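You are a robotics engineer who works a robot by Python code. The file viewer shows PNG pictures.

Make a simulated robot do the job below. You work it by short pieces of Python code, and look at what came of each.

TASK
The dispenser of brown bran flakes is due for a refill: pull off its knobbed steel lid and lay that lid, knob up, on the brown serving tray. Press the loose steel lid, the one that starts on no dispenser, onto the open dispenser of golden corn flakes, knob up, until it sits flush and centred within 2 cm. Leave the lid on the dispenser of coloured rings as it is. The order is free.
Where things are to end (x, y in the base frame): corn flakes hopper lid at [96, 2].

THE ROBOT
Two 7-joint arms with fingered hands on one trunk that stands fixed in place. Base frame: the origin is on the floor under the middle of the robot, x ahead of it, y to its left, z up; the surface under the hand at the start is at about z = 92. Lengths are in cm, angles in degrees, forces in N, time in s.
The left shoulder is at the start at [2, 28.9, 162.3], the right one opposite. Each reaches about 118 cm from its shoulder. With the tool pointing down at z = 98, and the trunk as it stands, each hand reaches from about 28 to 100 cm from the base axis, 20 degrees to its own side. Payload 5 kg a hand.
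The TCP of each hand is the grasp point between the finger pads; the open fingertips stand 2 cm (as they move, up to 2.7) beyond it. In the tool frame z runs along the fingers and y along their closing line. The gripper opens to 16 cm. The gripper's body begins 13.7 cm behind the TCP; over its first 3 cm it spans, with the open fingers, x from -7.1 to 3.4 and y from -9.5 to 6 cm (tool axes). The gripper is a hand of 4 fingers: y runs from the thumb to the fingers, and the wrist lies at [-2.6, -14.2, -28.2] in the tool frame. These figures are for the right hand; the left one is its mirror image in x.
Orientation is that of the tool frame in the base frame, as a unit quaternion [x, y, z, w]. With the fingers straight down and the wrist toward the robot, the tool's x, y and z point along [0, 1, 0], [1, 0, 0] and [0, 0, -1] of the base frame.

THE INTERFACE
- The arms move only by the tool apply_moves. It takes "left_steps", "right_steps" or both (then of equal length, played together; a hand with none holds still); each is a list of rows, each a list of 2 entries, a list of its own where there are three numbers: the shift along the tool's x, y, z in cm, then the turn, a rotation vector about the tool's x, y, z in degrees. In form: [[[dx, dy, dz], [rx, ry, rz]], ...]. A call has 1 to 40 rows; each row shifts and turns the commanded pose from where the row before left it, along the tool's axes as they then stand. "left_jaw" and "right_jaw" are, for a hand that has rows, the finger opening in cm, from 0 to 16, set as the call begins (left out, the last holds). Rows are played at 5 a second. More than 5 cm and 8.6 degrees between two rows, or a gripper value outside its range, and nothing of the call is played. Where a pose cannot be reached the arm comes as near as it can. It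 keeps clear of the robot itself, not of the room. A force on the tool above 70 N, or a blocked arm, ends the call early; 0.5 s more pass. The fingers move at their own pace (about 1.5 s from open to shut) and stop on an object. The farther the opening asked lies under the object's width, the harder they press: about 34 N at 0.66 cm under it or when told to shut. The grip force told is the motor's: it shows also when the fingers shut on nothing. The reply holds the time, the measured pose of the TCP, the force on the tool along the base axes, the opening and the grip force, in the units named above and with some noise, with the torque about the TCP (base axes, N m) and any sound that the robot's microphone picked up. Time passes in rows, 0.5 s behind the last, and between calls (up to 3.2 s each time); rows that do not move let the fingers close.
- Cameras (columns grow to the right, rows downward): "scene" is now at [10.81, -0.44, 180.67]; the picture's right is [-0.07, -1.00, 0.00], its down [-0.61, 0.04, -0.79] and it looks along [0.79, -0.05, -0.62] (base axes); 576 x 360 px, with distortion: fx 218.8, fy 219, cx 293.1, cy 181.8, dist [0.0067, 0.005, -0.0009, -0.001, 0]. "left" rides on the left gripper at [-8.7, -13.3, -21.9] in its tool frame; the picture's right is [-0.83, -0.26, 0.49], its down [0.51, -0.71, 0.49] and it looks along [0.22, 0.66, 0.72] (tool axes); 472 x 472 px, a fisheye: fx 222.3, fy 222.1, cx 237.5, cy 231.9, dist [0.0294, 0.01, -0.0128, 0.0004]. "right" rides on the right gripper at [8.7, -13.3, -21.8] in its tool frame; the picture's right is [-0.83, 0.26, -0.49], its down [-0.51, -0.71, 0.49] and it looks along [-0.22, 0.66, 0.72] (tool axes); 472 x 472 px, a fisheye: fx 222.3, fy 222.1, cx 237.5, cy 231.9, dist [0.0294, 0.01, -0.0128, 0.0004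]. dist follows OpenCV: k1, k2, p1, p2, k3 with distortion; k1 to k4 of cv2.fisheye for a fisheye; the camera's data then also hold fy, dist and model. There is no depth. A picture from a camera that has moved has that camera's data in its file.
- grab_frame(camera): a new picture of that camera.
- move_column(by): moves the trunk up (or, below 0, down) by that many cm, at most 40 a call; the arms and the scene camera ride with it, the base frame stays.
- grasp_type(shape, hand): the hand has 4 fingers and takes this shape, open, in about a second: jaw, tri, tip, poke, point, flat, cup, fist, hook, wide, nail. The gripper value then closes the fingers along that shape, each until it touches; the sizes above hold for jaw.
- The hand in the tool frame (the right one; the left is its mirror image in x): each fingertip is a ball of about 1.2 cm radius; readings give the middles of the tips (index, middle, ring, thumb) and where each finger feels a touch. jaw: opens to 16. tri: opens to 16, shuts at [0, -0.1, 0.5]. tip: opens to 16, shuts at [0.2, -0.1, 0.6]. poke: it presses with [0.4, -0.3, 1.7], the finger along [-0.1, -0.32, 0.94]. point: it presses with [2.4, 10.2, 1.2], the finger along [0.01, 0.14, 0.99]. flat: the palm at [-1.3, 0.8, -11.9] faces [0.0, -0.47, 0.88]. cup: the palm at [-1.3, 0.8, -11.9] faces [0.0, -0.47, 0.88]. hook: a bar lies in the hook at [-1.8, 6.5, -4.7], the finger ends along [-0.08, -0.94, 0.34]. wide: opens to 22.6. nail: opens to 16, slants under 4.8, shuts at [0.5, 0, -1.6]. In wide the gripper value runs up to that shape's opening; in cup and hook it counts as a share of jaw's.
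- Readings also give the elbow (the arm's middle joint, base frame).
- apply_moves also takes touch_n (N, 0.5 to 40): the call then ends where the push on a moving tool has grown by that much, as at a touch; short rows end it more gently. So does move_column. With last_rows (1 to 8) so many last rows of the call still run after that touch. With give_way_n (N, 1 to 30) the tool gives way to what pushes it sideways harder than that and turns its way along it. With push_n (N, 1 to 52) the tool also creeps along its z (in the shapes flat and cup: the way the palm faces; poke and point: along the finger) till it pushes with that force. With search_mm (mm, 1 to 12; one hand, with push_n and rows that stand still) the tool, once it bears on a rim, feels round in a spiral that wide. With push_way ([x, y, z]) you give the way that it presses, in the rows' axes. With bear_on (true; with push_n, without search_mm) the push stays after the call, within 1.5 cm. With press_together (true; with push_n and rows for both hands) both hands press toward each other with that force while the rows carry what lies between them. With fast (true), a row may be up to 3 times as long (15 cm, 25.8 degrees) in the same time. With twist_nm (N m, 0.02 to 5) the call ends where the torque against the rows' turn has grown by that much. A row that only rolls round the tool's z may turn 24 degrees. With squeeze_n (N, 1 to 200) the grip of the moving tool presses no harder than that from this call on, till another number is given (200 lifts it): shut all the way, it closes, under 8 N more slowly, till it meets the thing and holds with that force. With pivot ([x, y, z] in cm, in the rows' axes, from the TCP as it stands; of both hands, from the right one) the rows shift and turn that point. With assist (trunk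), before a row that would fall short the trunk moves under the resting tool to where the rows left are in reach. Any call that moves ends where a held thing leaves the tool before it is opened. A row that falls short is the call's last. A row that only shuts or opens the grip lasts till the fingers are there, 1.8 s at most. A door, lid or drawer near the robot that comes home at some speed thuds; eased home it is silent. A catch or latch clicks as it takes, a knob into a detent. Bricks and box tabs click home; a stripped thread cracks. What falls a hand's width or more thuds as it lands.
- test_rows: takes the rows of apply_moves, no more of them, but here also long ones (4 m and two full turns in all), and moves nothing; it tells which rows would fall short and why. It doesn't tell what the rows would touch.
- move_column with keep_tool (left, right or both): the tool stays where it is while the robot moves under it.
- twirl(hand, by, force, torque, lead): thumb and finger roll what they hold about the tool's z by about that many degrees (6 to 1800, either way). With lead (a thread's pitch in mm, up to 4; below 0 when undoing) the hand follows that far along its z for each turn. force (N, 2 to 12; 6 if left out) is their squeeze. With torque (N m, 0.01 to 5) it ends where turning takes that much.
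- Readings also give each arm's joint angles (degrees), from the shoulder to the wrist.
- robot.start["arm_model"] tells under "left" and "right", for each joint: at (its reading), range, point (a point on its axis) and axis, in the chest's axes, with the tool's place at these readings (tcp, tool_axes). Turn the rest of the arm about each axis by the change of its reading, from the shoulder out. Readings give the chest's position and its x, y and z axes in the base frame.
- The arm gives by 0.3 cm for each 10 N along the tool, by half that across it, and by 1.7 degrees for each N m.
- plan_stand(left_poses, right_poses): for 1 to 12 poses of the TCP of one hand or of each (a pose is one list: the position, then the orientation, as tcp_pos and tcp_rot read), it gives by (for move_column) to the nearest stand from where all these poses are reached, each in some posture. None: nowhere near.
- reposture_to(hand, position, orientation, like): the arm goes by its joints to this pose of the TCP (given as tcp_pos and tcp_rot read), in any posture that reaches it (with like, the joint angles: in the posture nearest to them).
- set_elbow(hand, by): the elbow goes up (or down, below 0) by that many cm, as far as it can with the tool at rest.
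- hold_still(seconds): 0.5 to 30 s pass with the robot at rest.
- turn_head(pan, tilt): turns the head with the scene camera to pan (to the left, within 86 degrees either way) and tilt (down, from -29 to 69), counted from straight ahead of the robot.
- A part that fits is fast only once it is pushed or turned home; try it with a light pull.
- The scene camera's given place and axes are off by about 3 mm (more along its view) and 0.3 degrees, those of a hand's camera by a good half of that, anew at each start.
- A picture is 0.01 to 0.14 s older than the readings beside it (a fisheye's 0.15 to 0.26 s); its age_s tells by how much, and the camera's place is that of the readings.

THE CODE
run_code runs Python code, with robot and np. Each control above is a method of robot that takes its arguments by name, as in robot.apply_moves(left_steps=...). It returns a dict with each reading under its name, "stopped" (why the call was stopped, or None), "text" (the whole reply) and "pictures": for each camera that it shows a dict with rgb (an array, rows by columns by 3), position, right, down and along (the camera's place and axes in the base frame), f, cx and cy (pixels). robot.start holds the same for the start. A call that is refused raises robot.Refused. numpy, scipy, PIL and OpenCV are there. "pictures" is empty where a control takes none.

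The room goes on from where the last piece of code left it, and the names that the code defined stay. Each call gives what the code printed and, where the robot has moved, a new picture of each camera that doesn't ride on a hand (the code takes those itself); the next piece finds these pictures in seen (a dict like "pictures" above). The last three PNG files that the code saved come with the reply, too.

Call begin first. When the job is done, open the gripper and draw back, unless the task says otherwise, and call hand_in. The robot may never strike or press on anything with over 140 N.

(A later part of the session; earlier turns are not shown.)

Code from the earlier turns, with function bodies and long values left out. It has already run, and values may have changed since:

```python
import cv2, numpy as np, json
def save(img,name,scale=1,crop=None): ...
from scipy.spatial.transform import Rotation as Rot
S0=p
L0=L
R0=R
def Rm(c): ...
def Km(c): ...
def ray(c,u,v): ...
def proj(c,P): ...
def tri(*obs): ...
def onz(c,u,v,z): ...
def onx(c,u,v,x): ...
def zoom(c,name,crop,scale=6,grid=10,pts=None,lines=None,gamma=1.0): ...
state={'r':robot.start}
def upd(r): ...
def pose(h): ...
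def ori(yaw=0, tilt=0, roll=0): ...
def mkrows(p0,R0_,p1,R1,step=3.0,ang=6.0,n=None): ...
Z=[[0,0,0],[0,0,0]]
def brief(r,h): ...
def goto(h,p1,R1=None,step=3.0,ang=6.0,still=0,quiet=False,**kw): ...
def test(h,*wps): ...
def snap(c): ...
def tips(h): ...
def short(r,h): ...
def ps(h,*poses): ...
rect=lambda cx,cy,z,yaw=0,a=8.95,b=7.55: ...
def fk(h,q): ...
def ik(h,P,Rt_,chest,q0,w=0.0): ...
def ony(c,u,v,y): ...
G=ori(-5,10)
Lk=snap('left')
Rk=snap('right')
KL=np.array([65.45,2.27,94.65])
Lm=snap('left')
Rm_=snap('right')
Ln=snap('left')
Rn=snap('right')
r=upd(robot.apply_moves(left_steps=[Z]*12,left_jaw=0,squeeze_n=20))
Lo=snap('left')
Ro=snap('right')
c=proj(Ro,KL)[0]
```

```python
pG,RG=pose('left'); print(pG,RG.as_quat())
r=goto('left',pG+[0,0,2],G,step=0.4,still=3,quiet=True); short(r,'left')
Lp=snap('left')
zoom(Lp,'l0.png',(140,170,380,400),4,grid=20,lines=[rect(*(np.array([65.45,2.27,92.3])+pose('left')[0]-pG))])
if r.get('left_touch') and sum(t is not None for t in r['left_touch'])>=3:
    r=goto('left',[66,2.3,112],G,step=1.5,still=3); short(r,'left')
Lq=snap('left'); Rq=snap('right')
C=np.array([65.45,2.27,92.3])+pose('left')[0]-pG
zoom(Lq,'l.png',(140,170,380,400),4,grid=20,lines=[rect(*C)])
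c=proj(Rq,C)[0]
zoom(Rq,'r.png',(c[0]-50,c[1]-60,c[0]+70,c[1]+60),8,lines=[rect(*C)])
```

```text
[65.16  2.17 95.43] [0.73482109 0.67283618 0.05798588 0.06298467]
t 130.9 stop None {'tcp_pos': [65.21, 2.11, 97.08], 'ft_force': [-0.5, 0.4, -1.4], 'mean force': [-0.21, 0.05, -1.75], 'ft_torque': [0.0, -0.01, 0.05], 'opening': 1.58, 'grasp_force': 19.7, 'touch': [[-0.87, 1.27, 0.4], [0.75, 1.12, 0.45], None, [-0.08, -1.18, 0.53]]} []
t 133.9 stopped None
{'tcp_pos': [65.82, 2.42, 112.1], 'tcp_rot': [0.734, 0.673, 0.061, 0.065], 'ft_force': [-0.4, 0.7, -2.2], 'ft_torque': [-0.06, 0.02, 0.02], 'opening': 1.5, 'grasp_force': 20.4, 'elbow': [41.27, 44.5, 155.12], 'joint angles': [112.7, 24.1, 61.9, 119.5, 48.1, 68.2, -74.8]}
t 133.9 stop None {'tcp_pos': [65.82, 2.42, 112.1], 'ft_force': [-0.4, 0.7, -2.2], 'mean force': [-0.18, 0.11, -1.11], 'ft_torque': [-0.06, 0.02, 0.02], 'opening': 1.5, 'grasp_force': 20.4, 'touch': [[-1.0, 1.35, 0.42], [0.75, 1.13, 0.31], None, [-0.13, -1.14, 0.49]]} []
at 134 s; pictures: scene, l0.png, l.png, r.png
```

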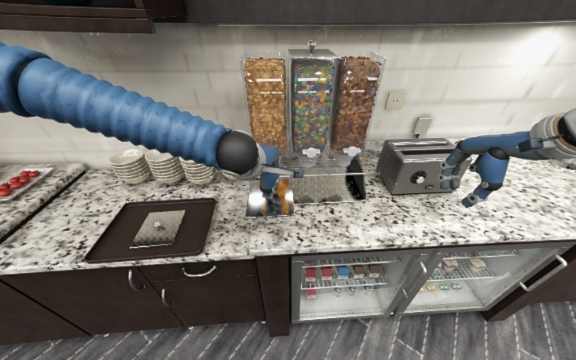

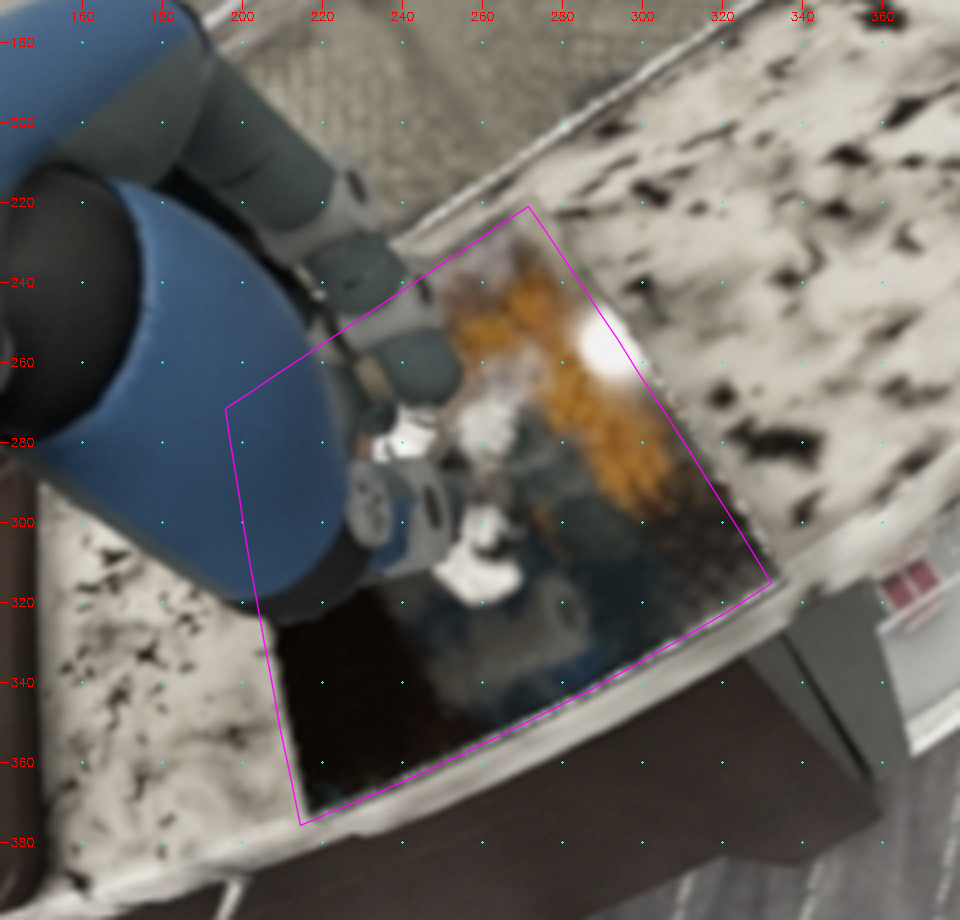

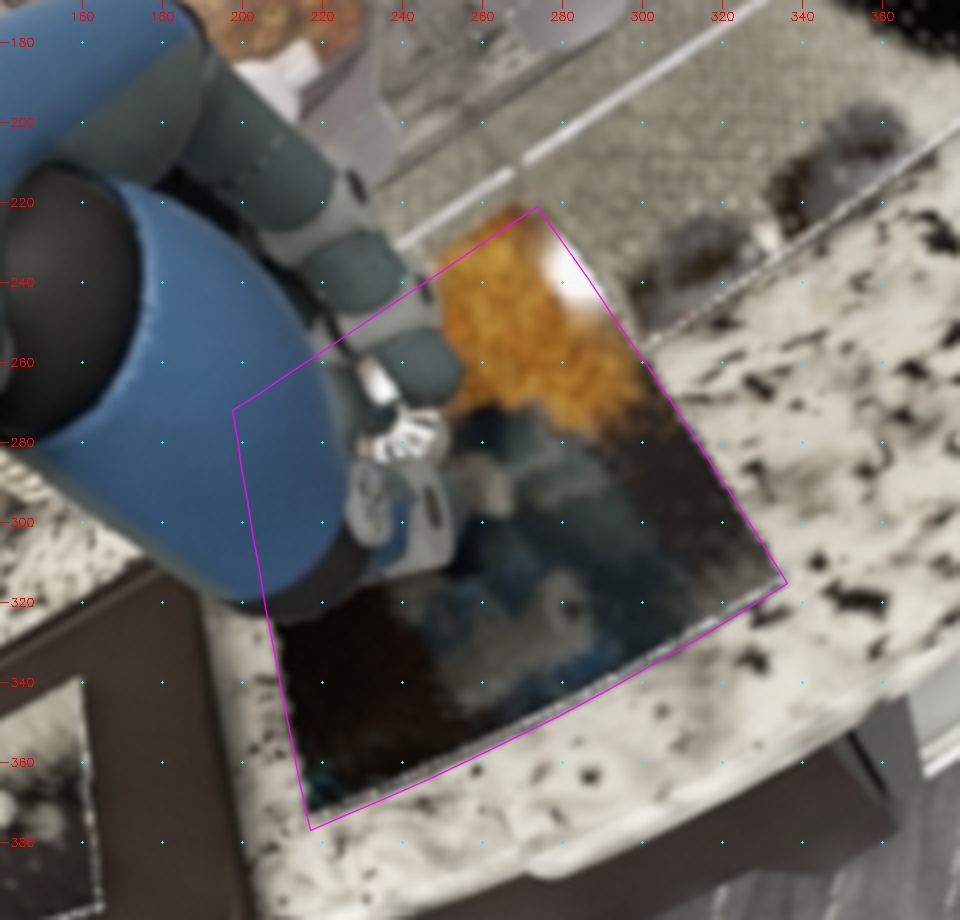

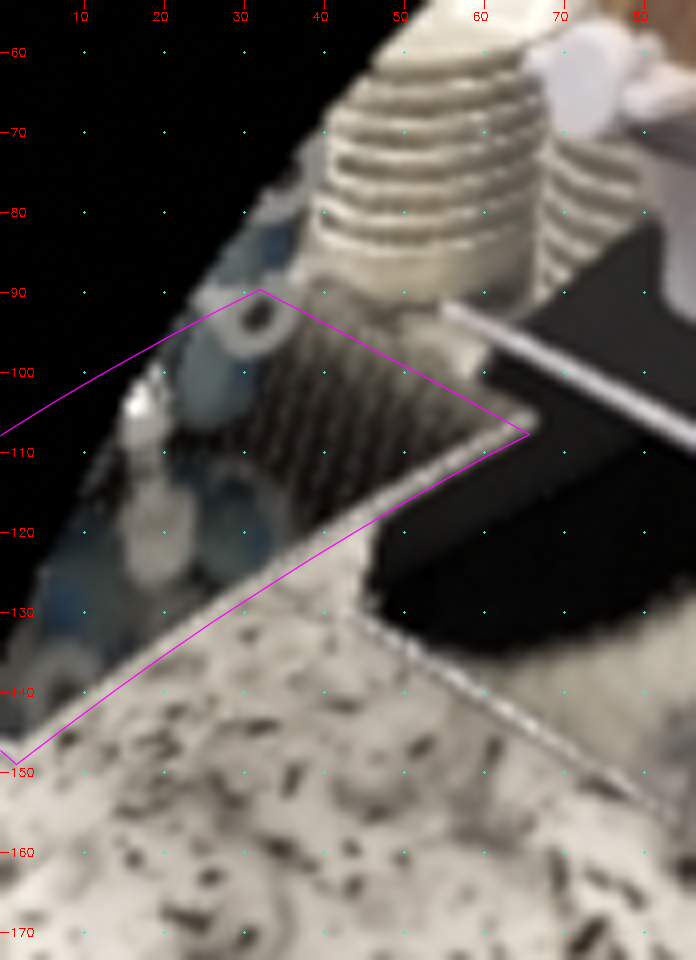

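```python
r=upd(robot.move_column(by=27.5)); short(r,'left'); print(r['trunk travel left (down, up)'])
test('left',([68,2.3,154.5],G),([95.7,2.3,153.5],G),([95.7,2.3,148.8],G))
r=goto('left',[68,2.3,154.5],G,step=1.8,still=1); short(r,'left')
test('right',([72,-33,157],ori(10,15)))
r=goto('right',[72,-33,157],ori(10,15),step=4,still=2)
Lr=snap('left'); Rr=snap('right')
C=np.array([65.45,2.27,92.3])+pose('left')[0]-pG
zoom(Lr,'l.png',(120,100,400,400),3.5,grid=20,lines=[rect(*C),rect(96.05,-13.3,147),rect(96.05,2,147)])
zoom(Rr,'r.png',(0,80,260,340),4,grid=20,lines=[rect(*C),rect(96.05,-13.3,147),rect(96.05,2,147)])
```

```text
t 137.9 stop None {'tcp_pos': [65.92, 2.35, 139.54], 'ft_force': [0.1, -0.7, -1.1], 'mean force': None, 'ft_torque': [0.0, -0.01, 0.0], 'opening': 1.5, 'grasp_force': 20.1, 'touch': [[-0.99, 1.26, 0.41], [0.86, 1.19, 0.45], None, [-0.12, -1.22, 0.55]]} []
[-67.8, 1.2]
7 every row is in reach
left fingertips at the last pose, as now bent (base frame): [[97.4, 0.6, 148.6], [97.5, 3.7, 148.6], [93.6, 7.1, 159.0], [93.4, 2.6, 148.1]]
t 140.9 stopped None
{'tcp_pos': [68.02, 2.28, 154.69], 'tcp_rot': [0.734, 0.673, 0.061, 0.065], 'ft_force': [-0.6, -1.1, -2.3], 'ft_torque': [0.0, 0.03, 0.01], 'opening': 1.5, 'grasp_force': 20.0, 'elbow': [37.09, 45.91, 189.89], 'joint angles': [124.2, 26.2, 68.9, 114.1, 66.7, 67.6, -89.2]}
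t 140.9 stop None {'tcp_pos': [68.02, 2.28, 154.69], 'ft_force': [-0.6, -1.1, -2.3], 'mean force': None, 'ft_torque': [0.0, 0.03, 0.01], 'opening': 1.5, 'grasp_force': 20.0, 'touch': [[-0.97, 1.32, 0.57], [0.85, 1.16, 0.44], None, [-0.06, -1.17, 0.54]]} []
4 every row is in reach
right fingertips at the last pose, as now bent (base frame): [[75.5, -30.8, 157.4], [76.0, -33.8, 157.4], [69.6, -37.9, 165.1], [68.5, -33.6, 155.6]]
t 143.5 stopped None
{'tcp_pos': [71.98, -32.75, 157.17], 'tcp_rot': [0.637, 0.76, 0.1, 0.083], 'ft_force': [0.2, -0.1, -0.1], 'ft_torque': [-0.03, 0.02, 0.01], 'opening': 5.18, 'grasp_force': 0.0, 'elbow': [17.78, -47.83, 204.89], 'joint angles': [162.1, 25.4, 4.1, 116.6, 46.0, 7.1, -74.3]}
at 144 s; pictures: scene, l.png, r.png
```

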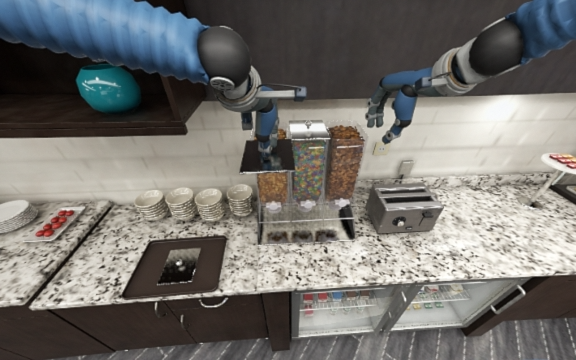

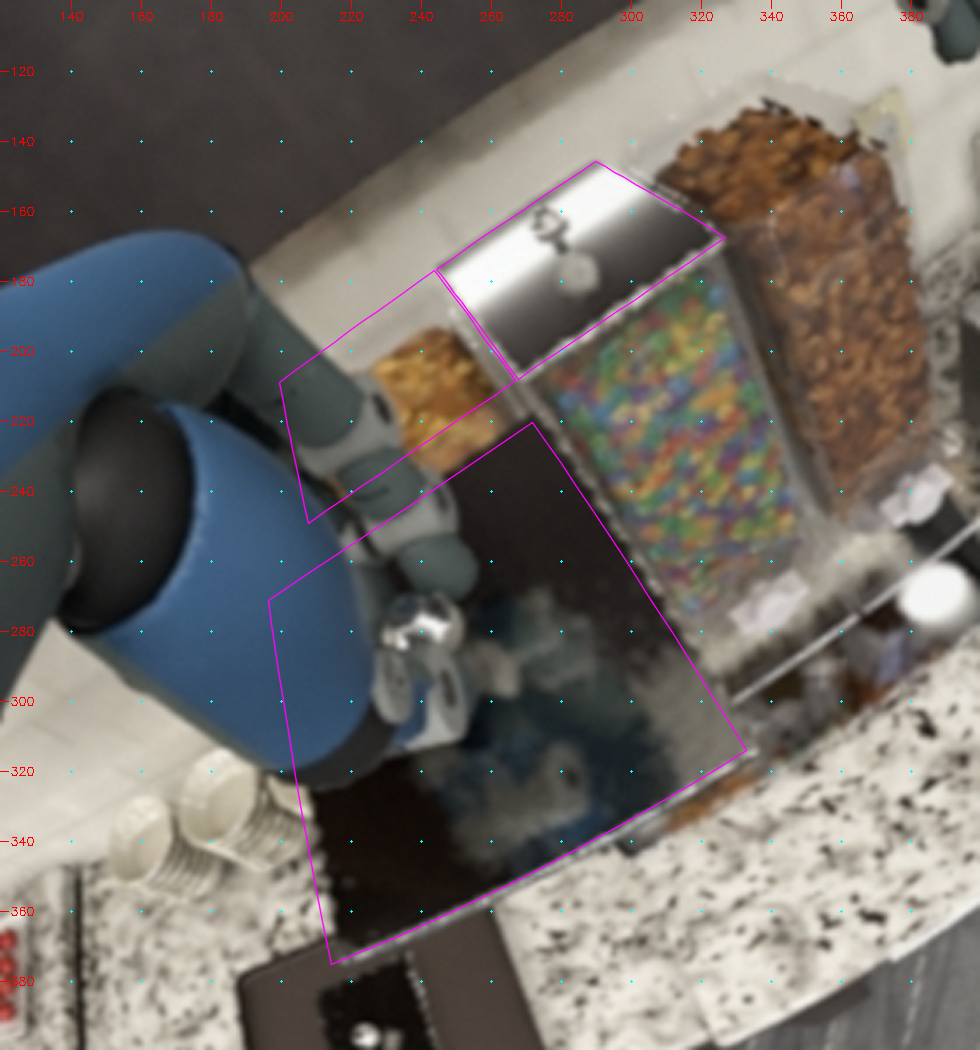

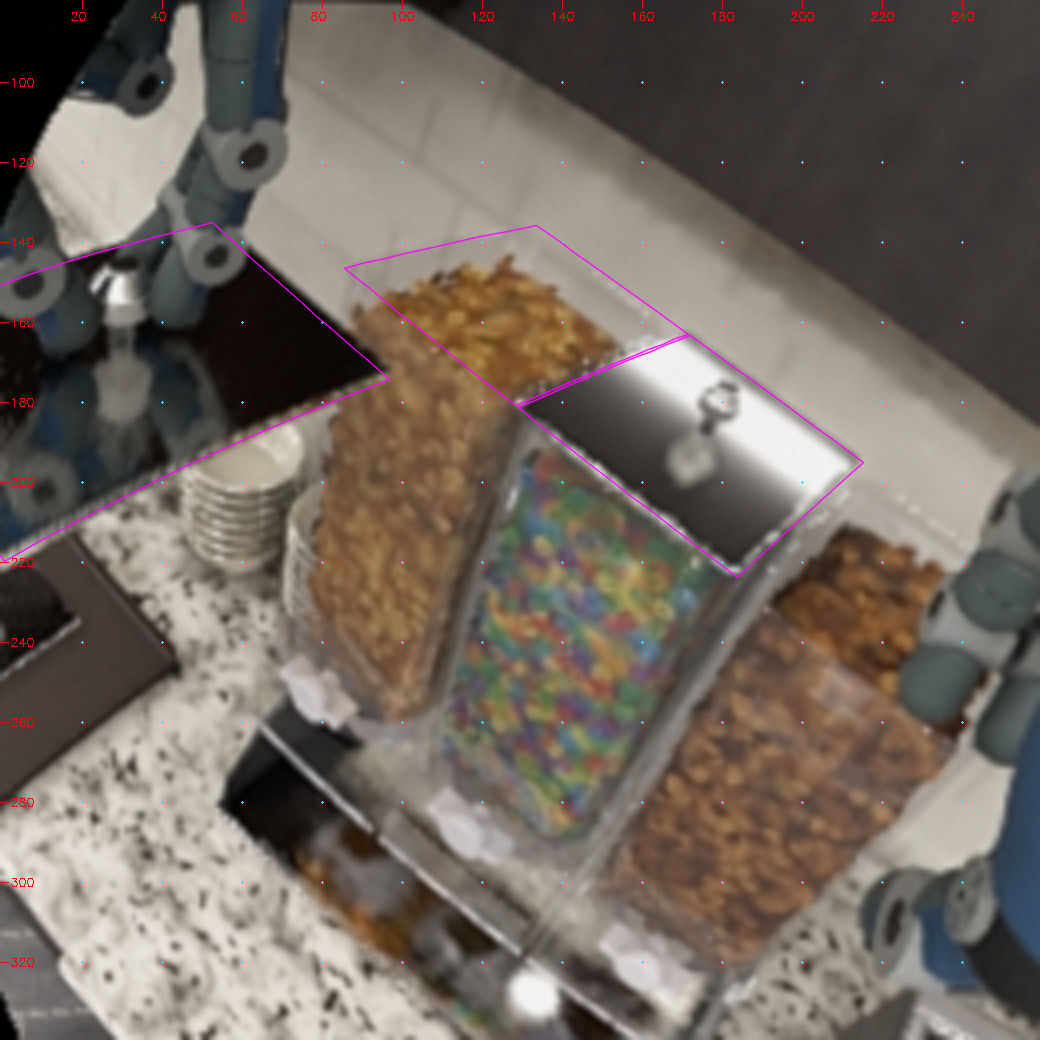

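```python
print('corn handle',tri((R0,87,264),(Rr,77,253),(L0,309.5,218),(S0,273.5,197.5)))
print('mid handle',tri((R0,127,290),(Rr,114,286),(L0,343.5,197.5),(S0,309,195.5)))
zoom(R0,'r0.png',(50,120,200,240),7,lines=[rect(96.05,2,146.8)],gamma=1.6)
r=goto('left',[95.7,2.4,152.5],G,step=1.8,still=3); short(r,'left')
Ls=snap('left'); Rs=snap('right')
C=np.array([65.45,2.27,92.3])+pose('left')[0]-pG; print(C)
zoom(Ls,'l.png',(170,150,440,400),4,grid=20,lines=[rect(*C),rect(96.05,-13.3,147),rect(96.05,2,147)])
zoom(Rs,'r.png',(70,90,230,240),7,grid=10,lines=[rect(*C),rect(96.05,-13.3,147)])
```

```text
corn handle (array([ 83.83,   2.85, 115.26]), array([3. , 2.3, 0.9, 1.3]))
mid handle (array([ 83.47, -12.59, 115.84]), array([1.3, 1.2, 0.5, 0.4]))
t 147.7 stopped None
{'tcp_pos': [95.59, 2.43, 152.19], 'tcp_rot': [0.734, 0.673, 0.057, 0.065], 'ft_force': [0.1, 0.5, -1.7], 'ft_torque': [0.01, 0.02, -0.01], 'opening': 1.64, 'grasp_force': 19.9, 'elbow': [44.24, 34.08, 180.88], 'joint angles': [109.4, 11.0, 68.1, 61.5, 77.7, 51.0, -124.0]}
t 147.7 stop None {'tcp_pos': [95.59, 2.43, 152.19], 'ft_force': [0.1, 0.5, -1.7], 'mean force': [1.15, 0.21, -1.63], 'ft_torque': [0.01, 0.02, -0.01], 'opening': 1.64, 'grasp_force': 19.9, 'touch': [[-0.93, 1.21, 0.43], [0.85, 0.88, 0.41], None, [-0.2, -1.25, 0.52]]} []
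[ 95.88   2.53 149.06]
at 148 s; pictures: scene, r0.png, l.png, r.png
```

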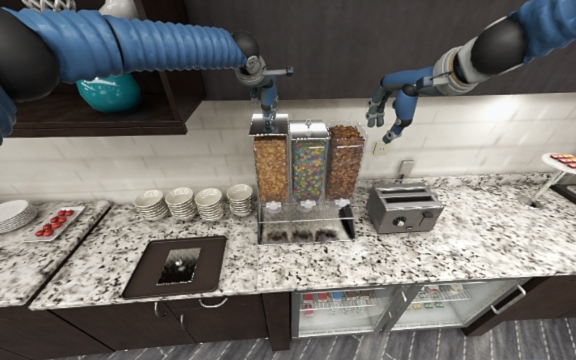

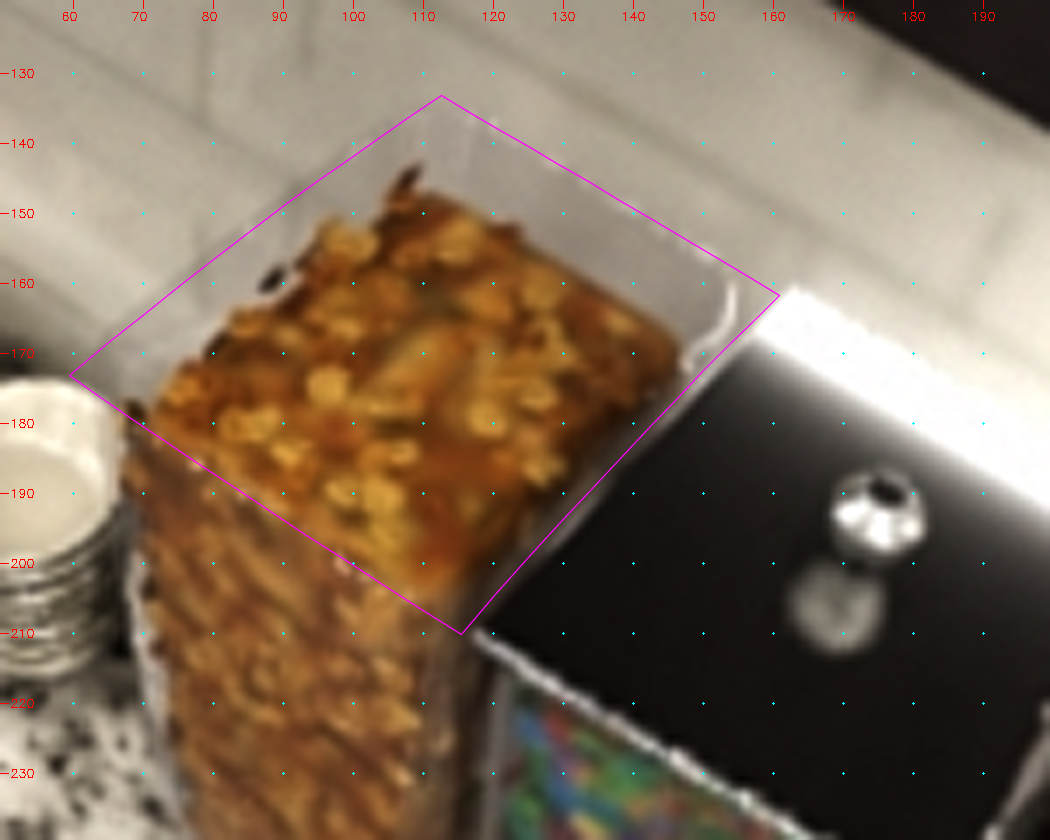

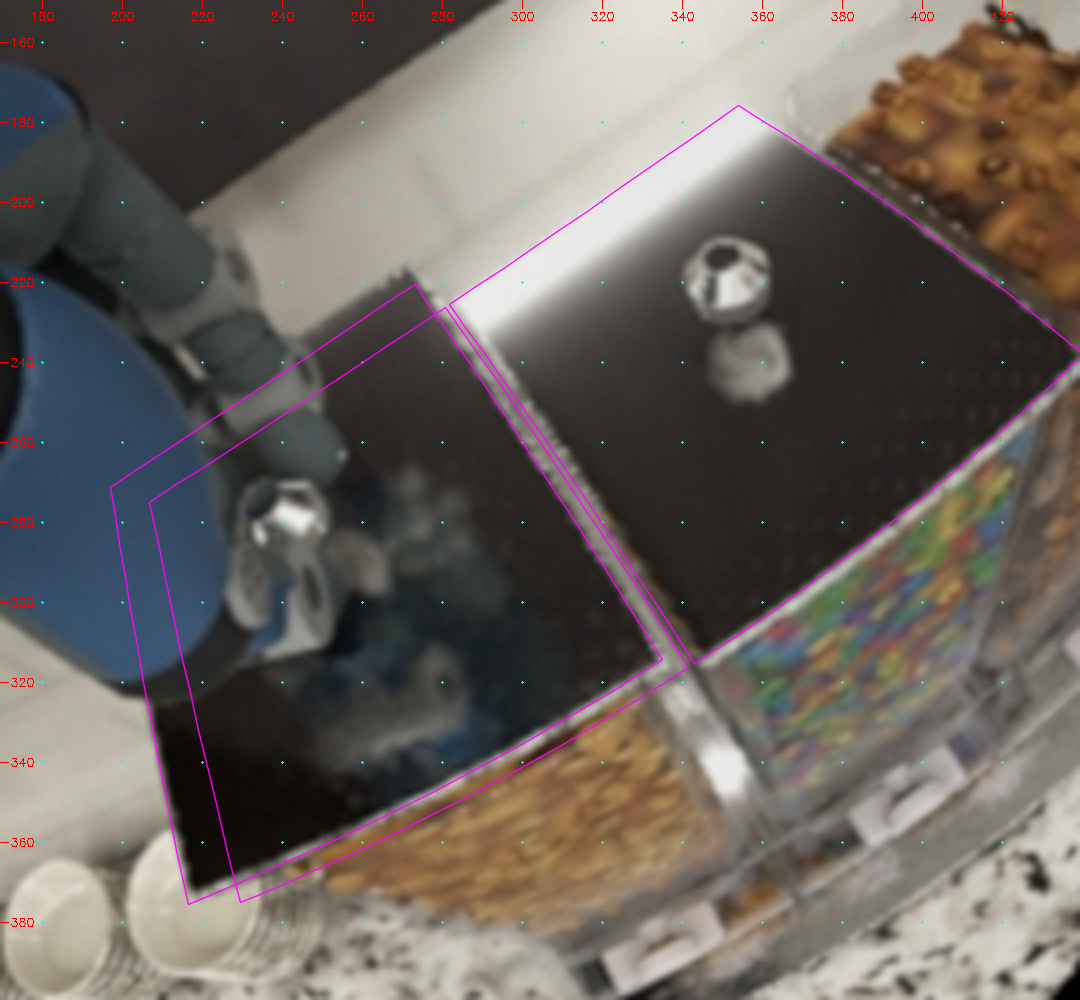

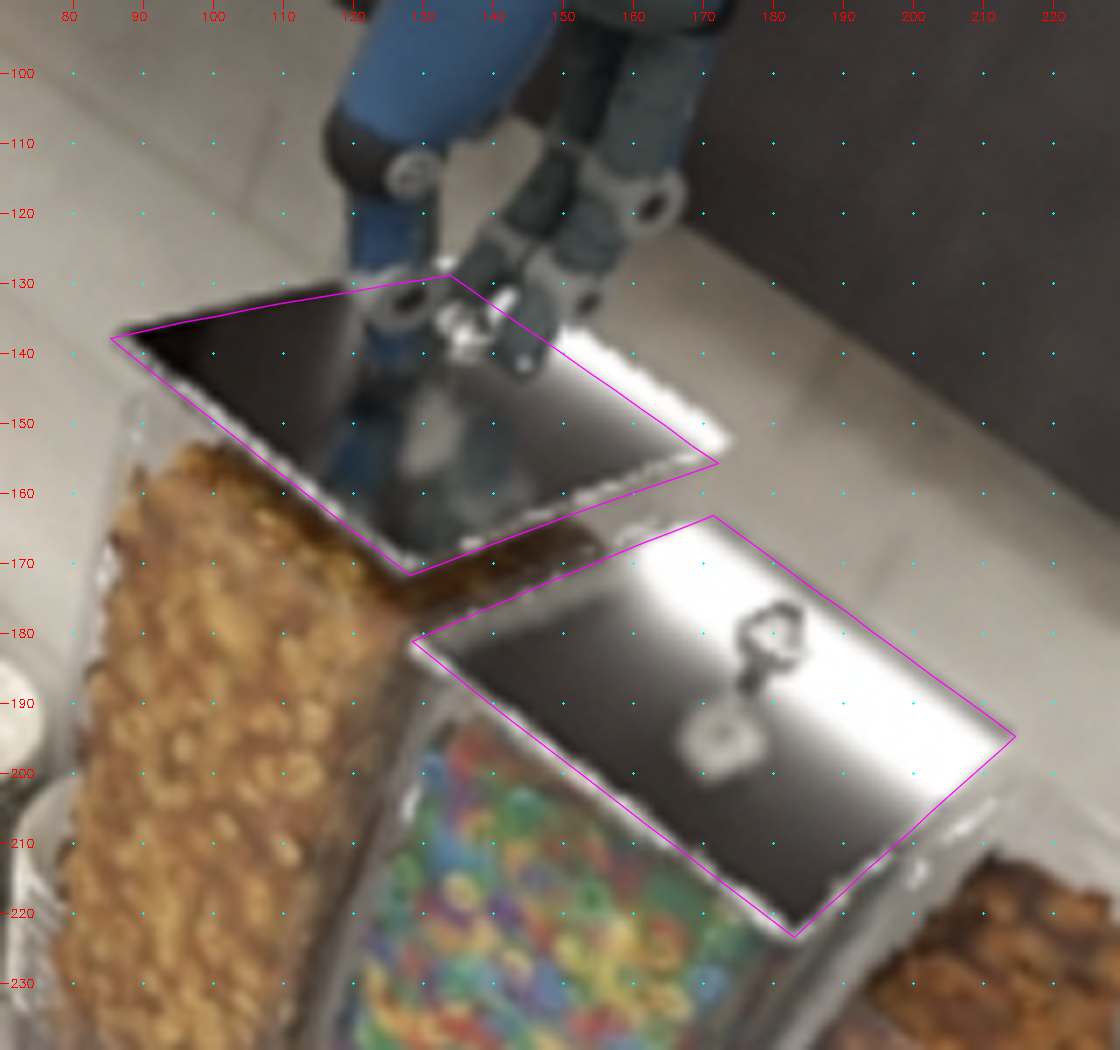

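```python
BR=tri((Ls,270.5,216),(Rs,174,152.5)); FR=tri((Ls,335.5,315.5),(Rs,128,170.5)); FL=tri((Ls,217,373.5),(Rs,85.5,137.5))
print(BR,FR,FL)
print('mid FL',tri((Ls,343.5,315.5),(Rs,128,182)),'BL',tri((Ls,282,225.5),(Rs,171.5,163)),'knob',tri((Ls,351,219.5),(Rs,179.7,180.7)))
a=BR[0]-FR[0]; b=FL[0]-FR[0]; print('centre',(BR[0]+FL[0])/2,'yaw',np.degrees(np.arctan2(a[1],a[0])),np.degrees(np.arctan2(-b[0],b[1])),'pitch up',np.degrees(a[2]/np.linalg.norm(a)),'left up',np.degrees(b[2]/np.linalg.norm(b)), np.linalg.norm(a),np.linalg.norm(b))
```

```text
(array([104.85,  -5.07, 150.15]), array([0.2, 0.1])) (array([ 86.68,  -5.01, 149.44]), array([0.3, 0.2])) (array([ 87.09,  10.04, 149.08]), array([0.9, 0.4]))
mid FL (array([ 87.12,  -5.76, 146.78]), array([0.4, 0.2])) BL (array([104.94,  -5.78, 147.08]), array([0.1, 0. ])) knob (array([ 95.87, -13.35, 149.43]), array([0.3, 0.2]))
centre [ 95.97    2.485 149.615] yaw -0.18919836409506793 -1.5604957340698247 pitch up 2.2371359830492623 left up -1.36963049346959 18.183965464111495 15.059887117770835
at 148 s; pictures: none, as the robot has not moved
```

```python
p_,R_=pose('left')
G2=Rot.from_euler('zyx',[0.5,1.5,0.7],degrees=True)*R_
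r=goto('left',[95.72,2.1,151.2],G2,step=0.4,still=3,quiet=True); short(r,'left')
Lt1=snap('left'); Rt1=snap('right')
zoom(Lt1,'l0.png',(190,190,380,390),5,grid=10,lines=[rect(96.05,2,147)])
p_,_=pose('left')
r=goto('left',[95.72,2.1,148.8],G2,step=0.2,touch_n=3,quiet=True); short(r,'left')
r=upd(robot.hold_still(seconds=0.6)); short(r,'left')
Lu=snap('left'); Ru=snap('right')
zoom(Lu,'l.png',(190,190,380,390),5,grid=10)
zoom(Ru,'r.png',(70,90,230,240),7,grid=10)
```

```text
t 149.0 stop None {'tcp_pos': [95.58, 2.04, 151.36], 'ft_force': [-0.4, 1.1, -1.5], 'mean force': [0.13, 0.11, -2.06], 'ft_torque': [-0.01, 0.03, -0.01], 'opening': 1.63, 'grasp_force': 20.6, 'touch': [[-1.03, 1.17, 0.44], [0.93, 1.01, 0.45], None, [-0.16, -1.24, 0.43]]} []
t 151.4 stop stopped in row 10 (left hand): the force on the tool changed by as much as was asked; the commanded pose now lies on the row's line, as far along as the tool got {'tcp_pos': [95.55, 2.18, 149.68], 'ft_force': [0.1, 0.4, -0.5], 'mean force': None, 'ft_torque': [-0.03, 0.09, 0.04], 'opening': 1.58, 'grasp_force': 19.6, 'touch': [[-0.92, 1.35, 0.51], [0.86, 1.08, 0.44], None, [0.04, -1.23, 0.48]]} []
t 152.0 stop None {'tcp_pos': [95.58, 2.15, 149.68], 'ft_force': [-0.4, 0.6, -0.1], 'mean force': [-0.02, 0.74, 0.26], 'ft_torque': [0.0, -0.01, 0.0], 'opening': 1.57, 'grasp_force': 19.7, 'touch': [[-0.87, 1.18, 0.57], [0.83, 1.12, 0.42], None, [0.03, -1.17, 0.48]]} []
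at 152 s; pictures: scene, l0.png, l.png, r.png
```

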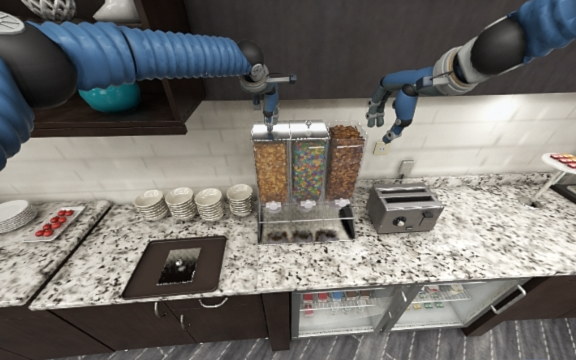

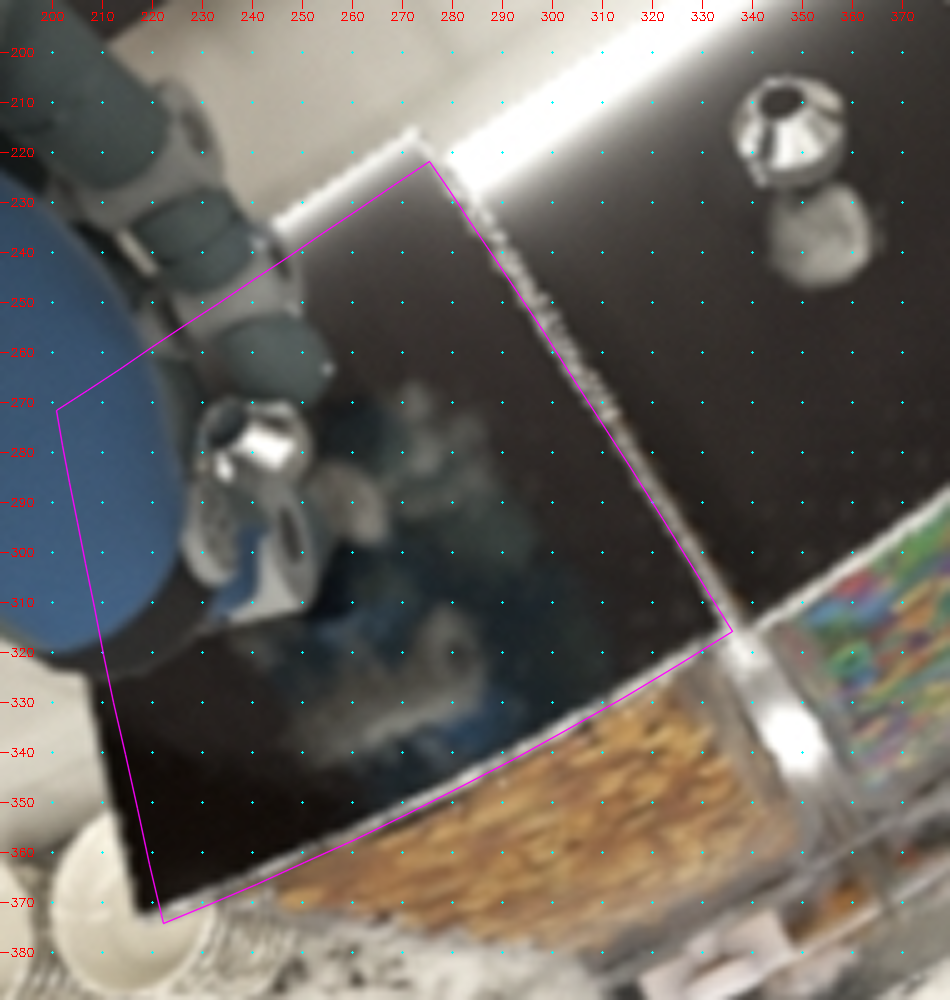

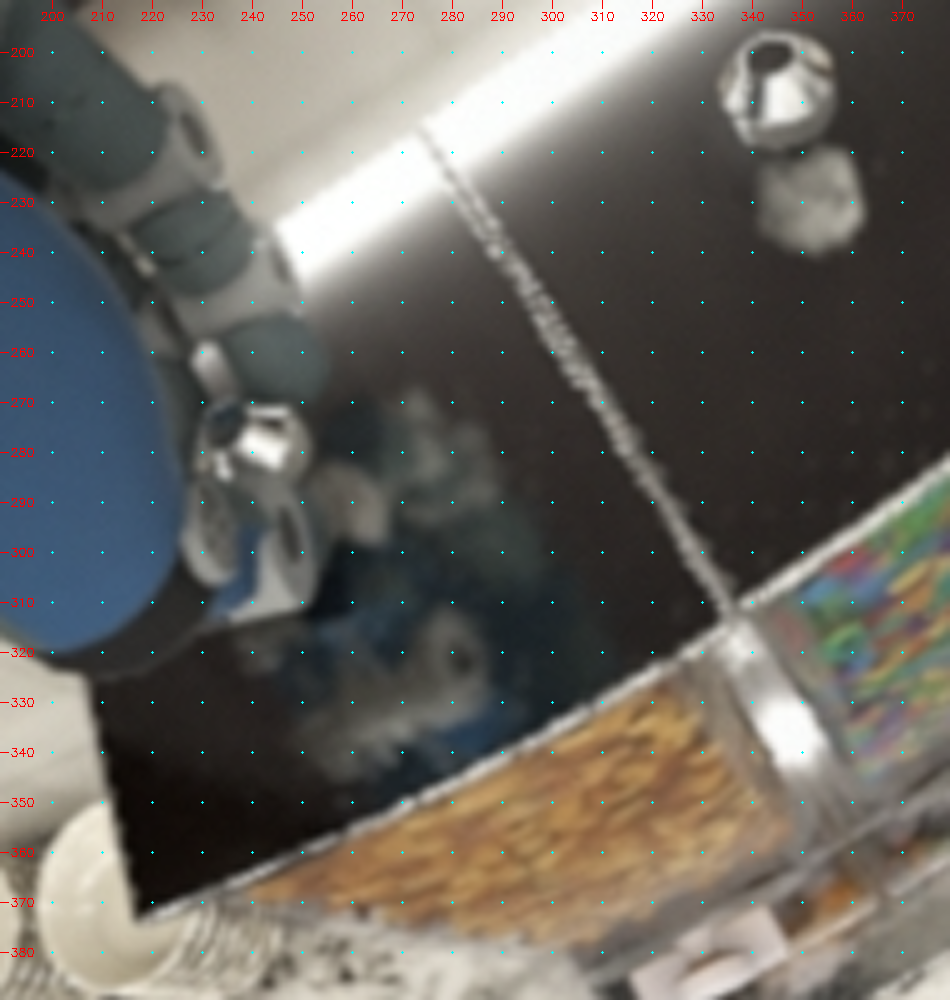

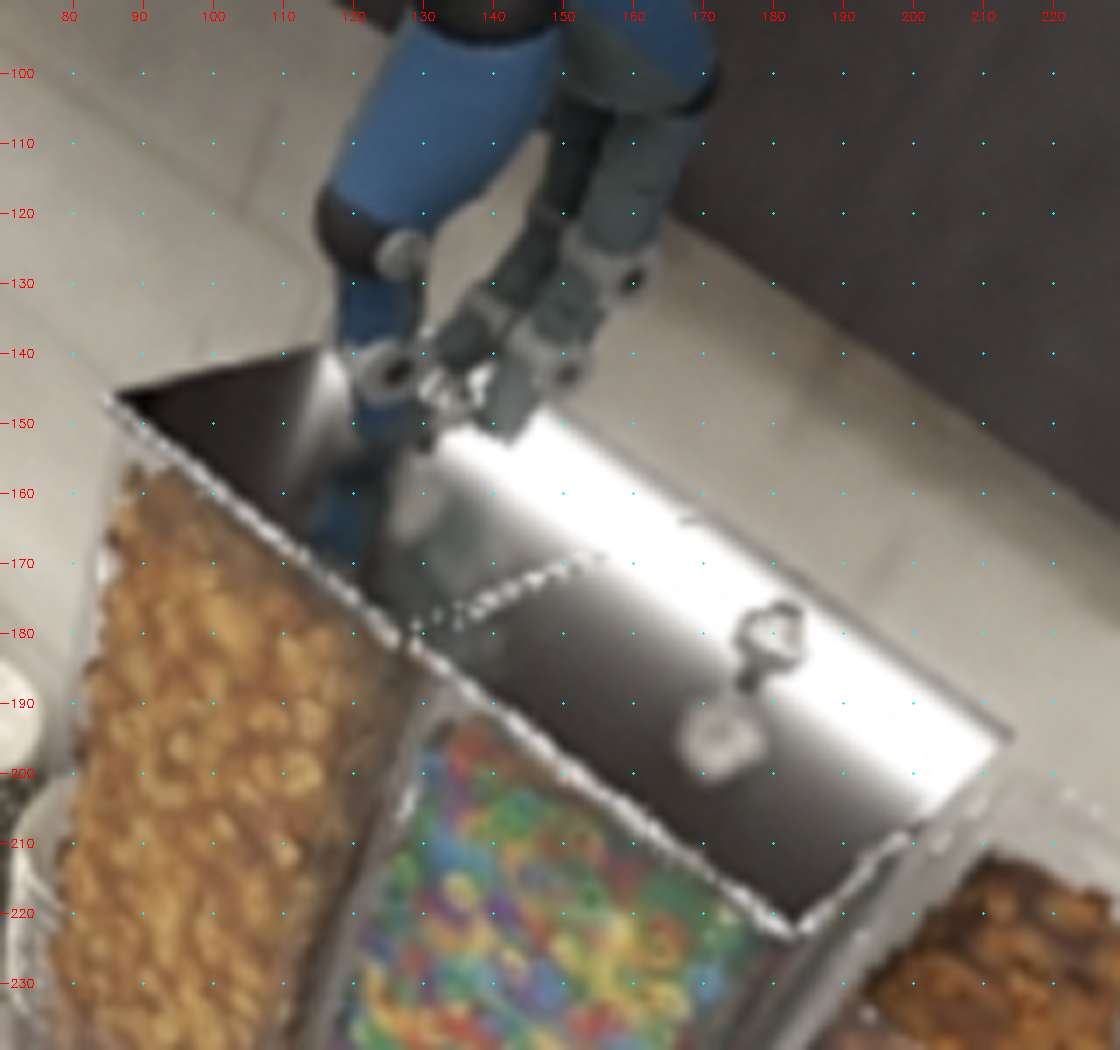

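```python
p_,R_=pose('left'); way=R_.inv().apply([0,0,-1]).tolist()
r=upd(robot.apply_moves(left_steps=[Z]*10,push_n=12,push_way=way)); print(r['text'])
```

```text
time_s: 154.2
left_tcp_pos: [95.8, 1.93, 149.67]
left_tcp_rot: [0.732, 0.677, 0.053, 0.052]
left_ft_force: [-2.5, 0.2, 12.2]
left_mean force: [-1.26, 0.86, 8.65]
left_ft_torque: [-0.01, 0.11, 0.03]
left_opening: 1.56
left_grasp_force: 19.9
left_shape: tri
left_fingertips: [[-1.47, 1.91, 0.54], [1.62, 1.71, 0.59], [4.51, -0.61, -10.34], [0.1, -2.14, 0.45]]
left_touch: [[-0.81, 1.13, 0.4], [0.87, 1.08, 0.36], -, [0.02, -1.15, 0.43]]
left_joint angles: [107.5, 9.2, 67.5, 59.0, 78.3, 51.3, -124.5]
left_elbow: [44.91, 32.77, 179.76]
right_tcp_pos: [71.9, -32.7, 157.26]
right_tcp_rot: [0.637, 0.76, 0.101, 0.084]
right_ft_force: [0.4, 0.9, -0.1]
right_mean force: [-0.08, 0.06, -0.33]
right_ft_torque: [-0.01, -0.01, 0.03]
right_opening: 5.18
right_grasp_force: 0.0
right_shape: tri
right_fingertips: [[1.49, 3.72, 0.61], [-1.63, 3.75, 0.54], [-4.59, -1.17, -8.71], [0.02, -4.02, 0.5]]
right_joint angles: [162.3, 25.3, 4.0, 116.6, 46.0, 6.9, -74.3]
right_elbow: [17.78, -47.71, 205.01]
left joints allow a turn about the tool's z of: [20.0, -50.0]
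trunk travel left (down, up): [-67.6, 1.4]
chest position: [1.17, -0.34, 167.43]
chest axes: [[1.0, 0.0, -0.0072], [0.0, 1.0, 0.0017], [0.0072, -0.0017, 1.0]]
head pan, tilt: [-3.8, 37.6]
at 154 s; pictures: scene
```

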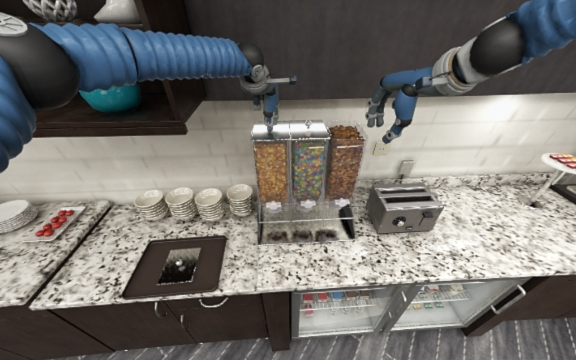

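```python
r=upd(robot.apply_moves(left_steps=[Z]*12,push_n=25,push_way=way)); short(r,'left'); print([l for l in r['text'].split('\n') if not l.startswith(('left_','right_','chest','head','trunk'))]); print(r['left_fingertips'])
r=upd(robot.hold_still(seconds=0.6)); short(r,'left')
Lv=snap('left'); Rv=snap('right')
zoom(Lv,'l.png',(190,190,380,390),5,grid=10)
zoom(Rv,'r.png',(70,90,230,240),7,grid=10)
```

```text
t 156.8 stop None {'tcp_pos': [95.57, 1.93, 149.5], 'ft_force': [-4.2, 1.8, 23.6], 'mean force': [-4.24, 1.84, 20.74], 'ft_torque': [-0.01, 0.38, -0.01], 'opening': 1.6, 'grasp_force': 20.5, 'touch': [[-1.04, 1.23, 0.51], [0.86, 1.18, 0.46], None, [-0.13, -1.66, 0.91]]} []
['time_s: 156.8', "left joints allow a turn about the tool's z of: [20.0, -50.0]"]
[[-1.63, 1.94, 0.7], [1.63, 1.78, 0.65], [4.51, -0.61, -10.34], [0.09, -2.09, 0.4]]
t 157.4 stop None {'tcp_pos': [95.57, 1.93, 149.5], 'ft_force': [-5.3, 3.3, 23.5], 'mean force': [-5.42, 2.74, 23.33], 'ft_torque': [-0.04, 0.35, -0.02], 'opening': 1.6, 'grasp_force': 20.4, 'touch': [[-0.95, 1.19, 0.51], [0.89, 1.15, 0.43], None, [-0.18, -1.63, 0.92]]} []
at 157 s; pictures: scene, l.png, r.png
```

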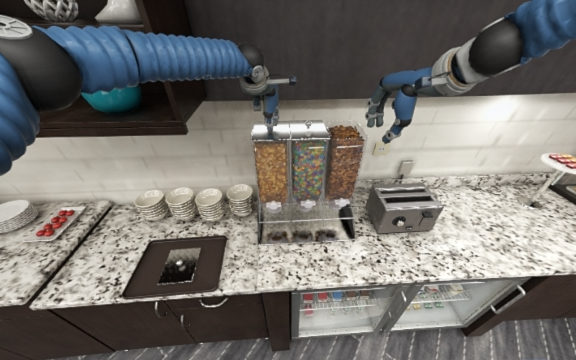

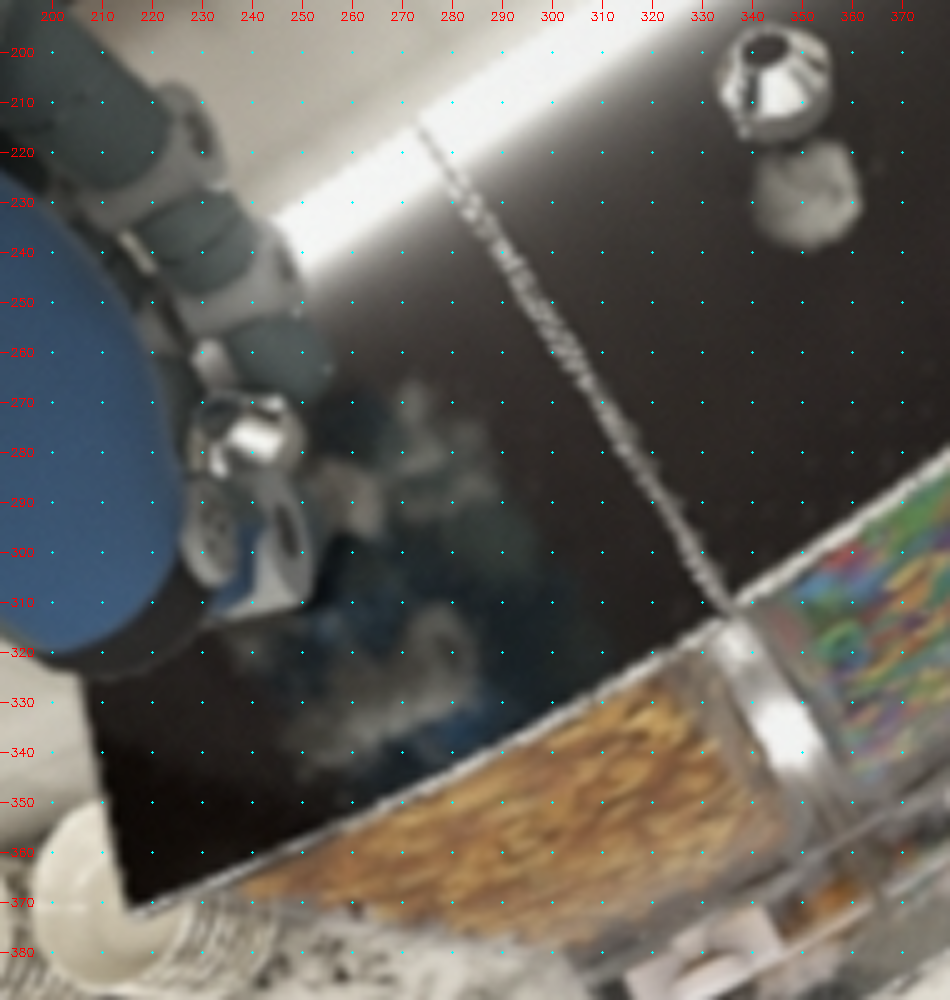

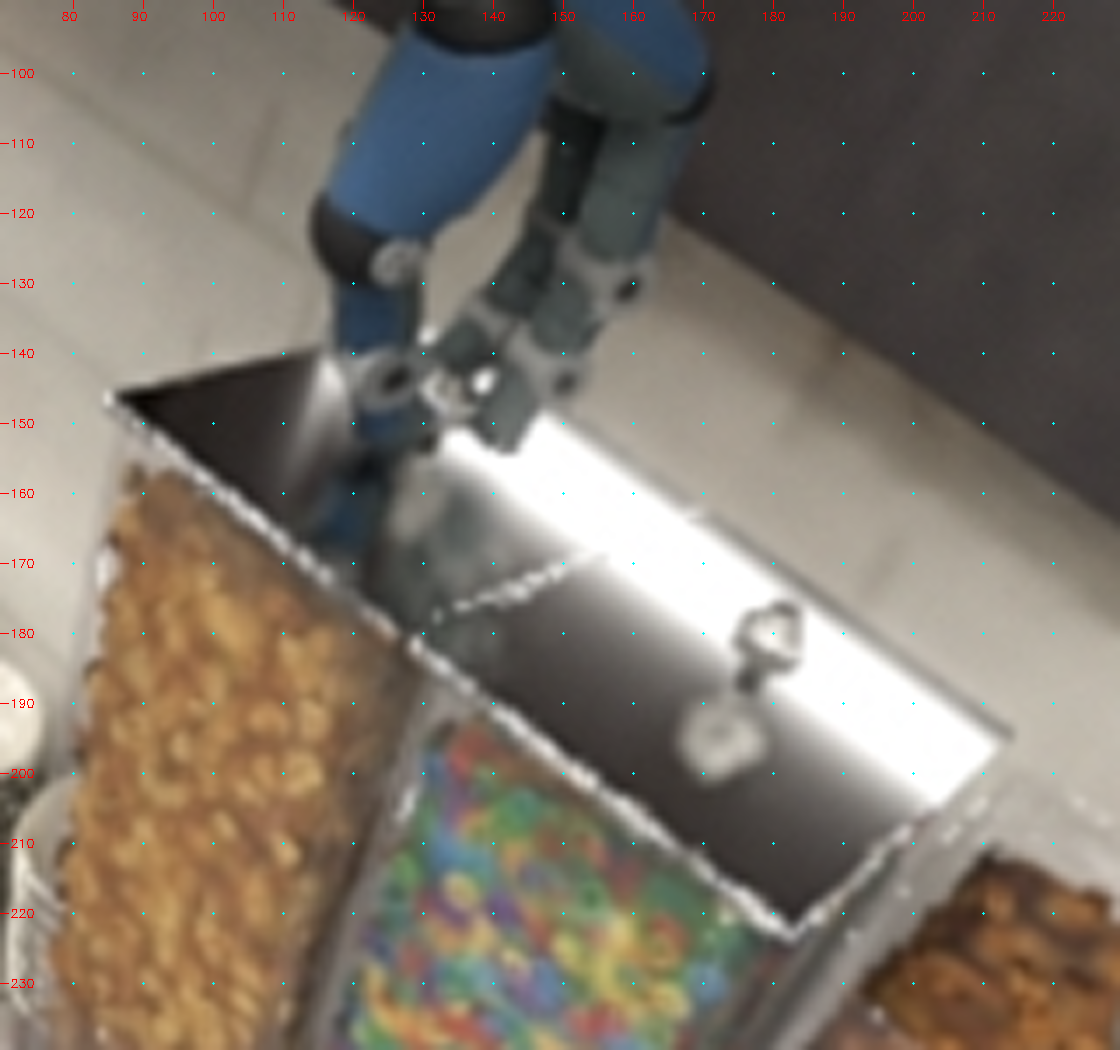

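```python
up=lambda d,h='left':[[pose(h)[1].inv().apply([0,0,d]).tolist(),[0,0,0]]]
for i in range(14):
    r=upd(robot.apply_moves(left_steps=up(0.15 if i<3 else 0.1)+[Z]*3)); 
    print(r['left_tcp_pos'],r['left_mean force'],r['stopped'],[l for l in r['text'].split('\n') if not l.startswith(('left','right','chest','head','trunk','time'))])
    if r['left_mean force'][2]<-3.2 or r['left_tcp_pos'][2]>150.15: break
Lw=snap('left'); Rw=snap('right')
zoom(Lw,'l.png',(190,190,380,390),5,grid=10)
zoom(Rw,'r.png',(70,90,230,240),7,grid=10)
```

```text
[95.62, 1.89, 149.5] [-3.03, 1.71, 19.89] None []
[95.65, 2.01, 149.51] [-3.37, 1.05, 18.56] None []
[95.66, 2.01, 149.51] [-4.09, 1.55, 17.09] None []
[95.63, 2.02, 149.52] [-1.89, 0.49, 14.53] None []
[95.63, 2.02, 149.52] [-0.65, -0.28, 14.13] None []
[95.62, 2.01, 149.52] [0.06, 1.05, 11.43] None []
[95.62, 2.01, 149.52] [0.11, 1.38, 11.12] None []
[95.62, 2.01, 149.52] [0.02, 1.41, 9.43] None []
[95.62, 2.01, 149.53] [0.6, 1.26, 7.72] None []
[95.62, 2.0, 149.54] [0.56, 1.09, 5.18] None []
[95.62, 2.01, 149.54] [0.81, 0.02, 2.95] None []
[95.64, 2.03, 149.55] [-0.35, -0.71, 2.19] None []
[95.65, 2.05, 149.55] [-0.41, -1.24, 2.17] None []
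[95.68, 2.05, 149.55] [-0.18, 0.31, 0.71] None []
at 170 s; pictures: scene, l.png, r.png
```

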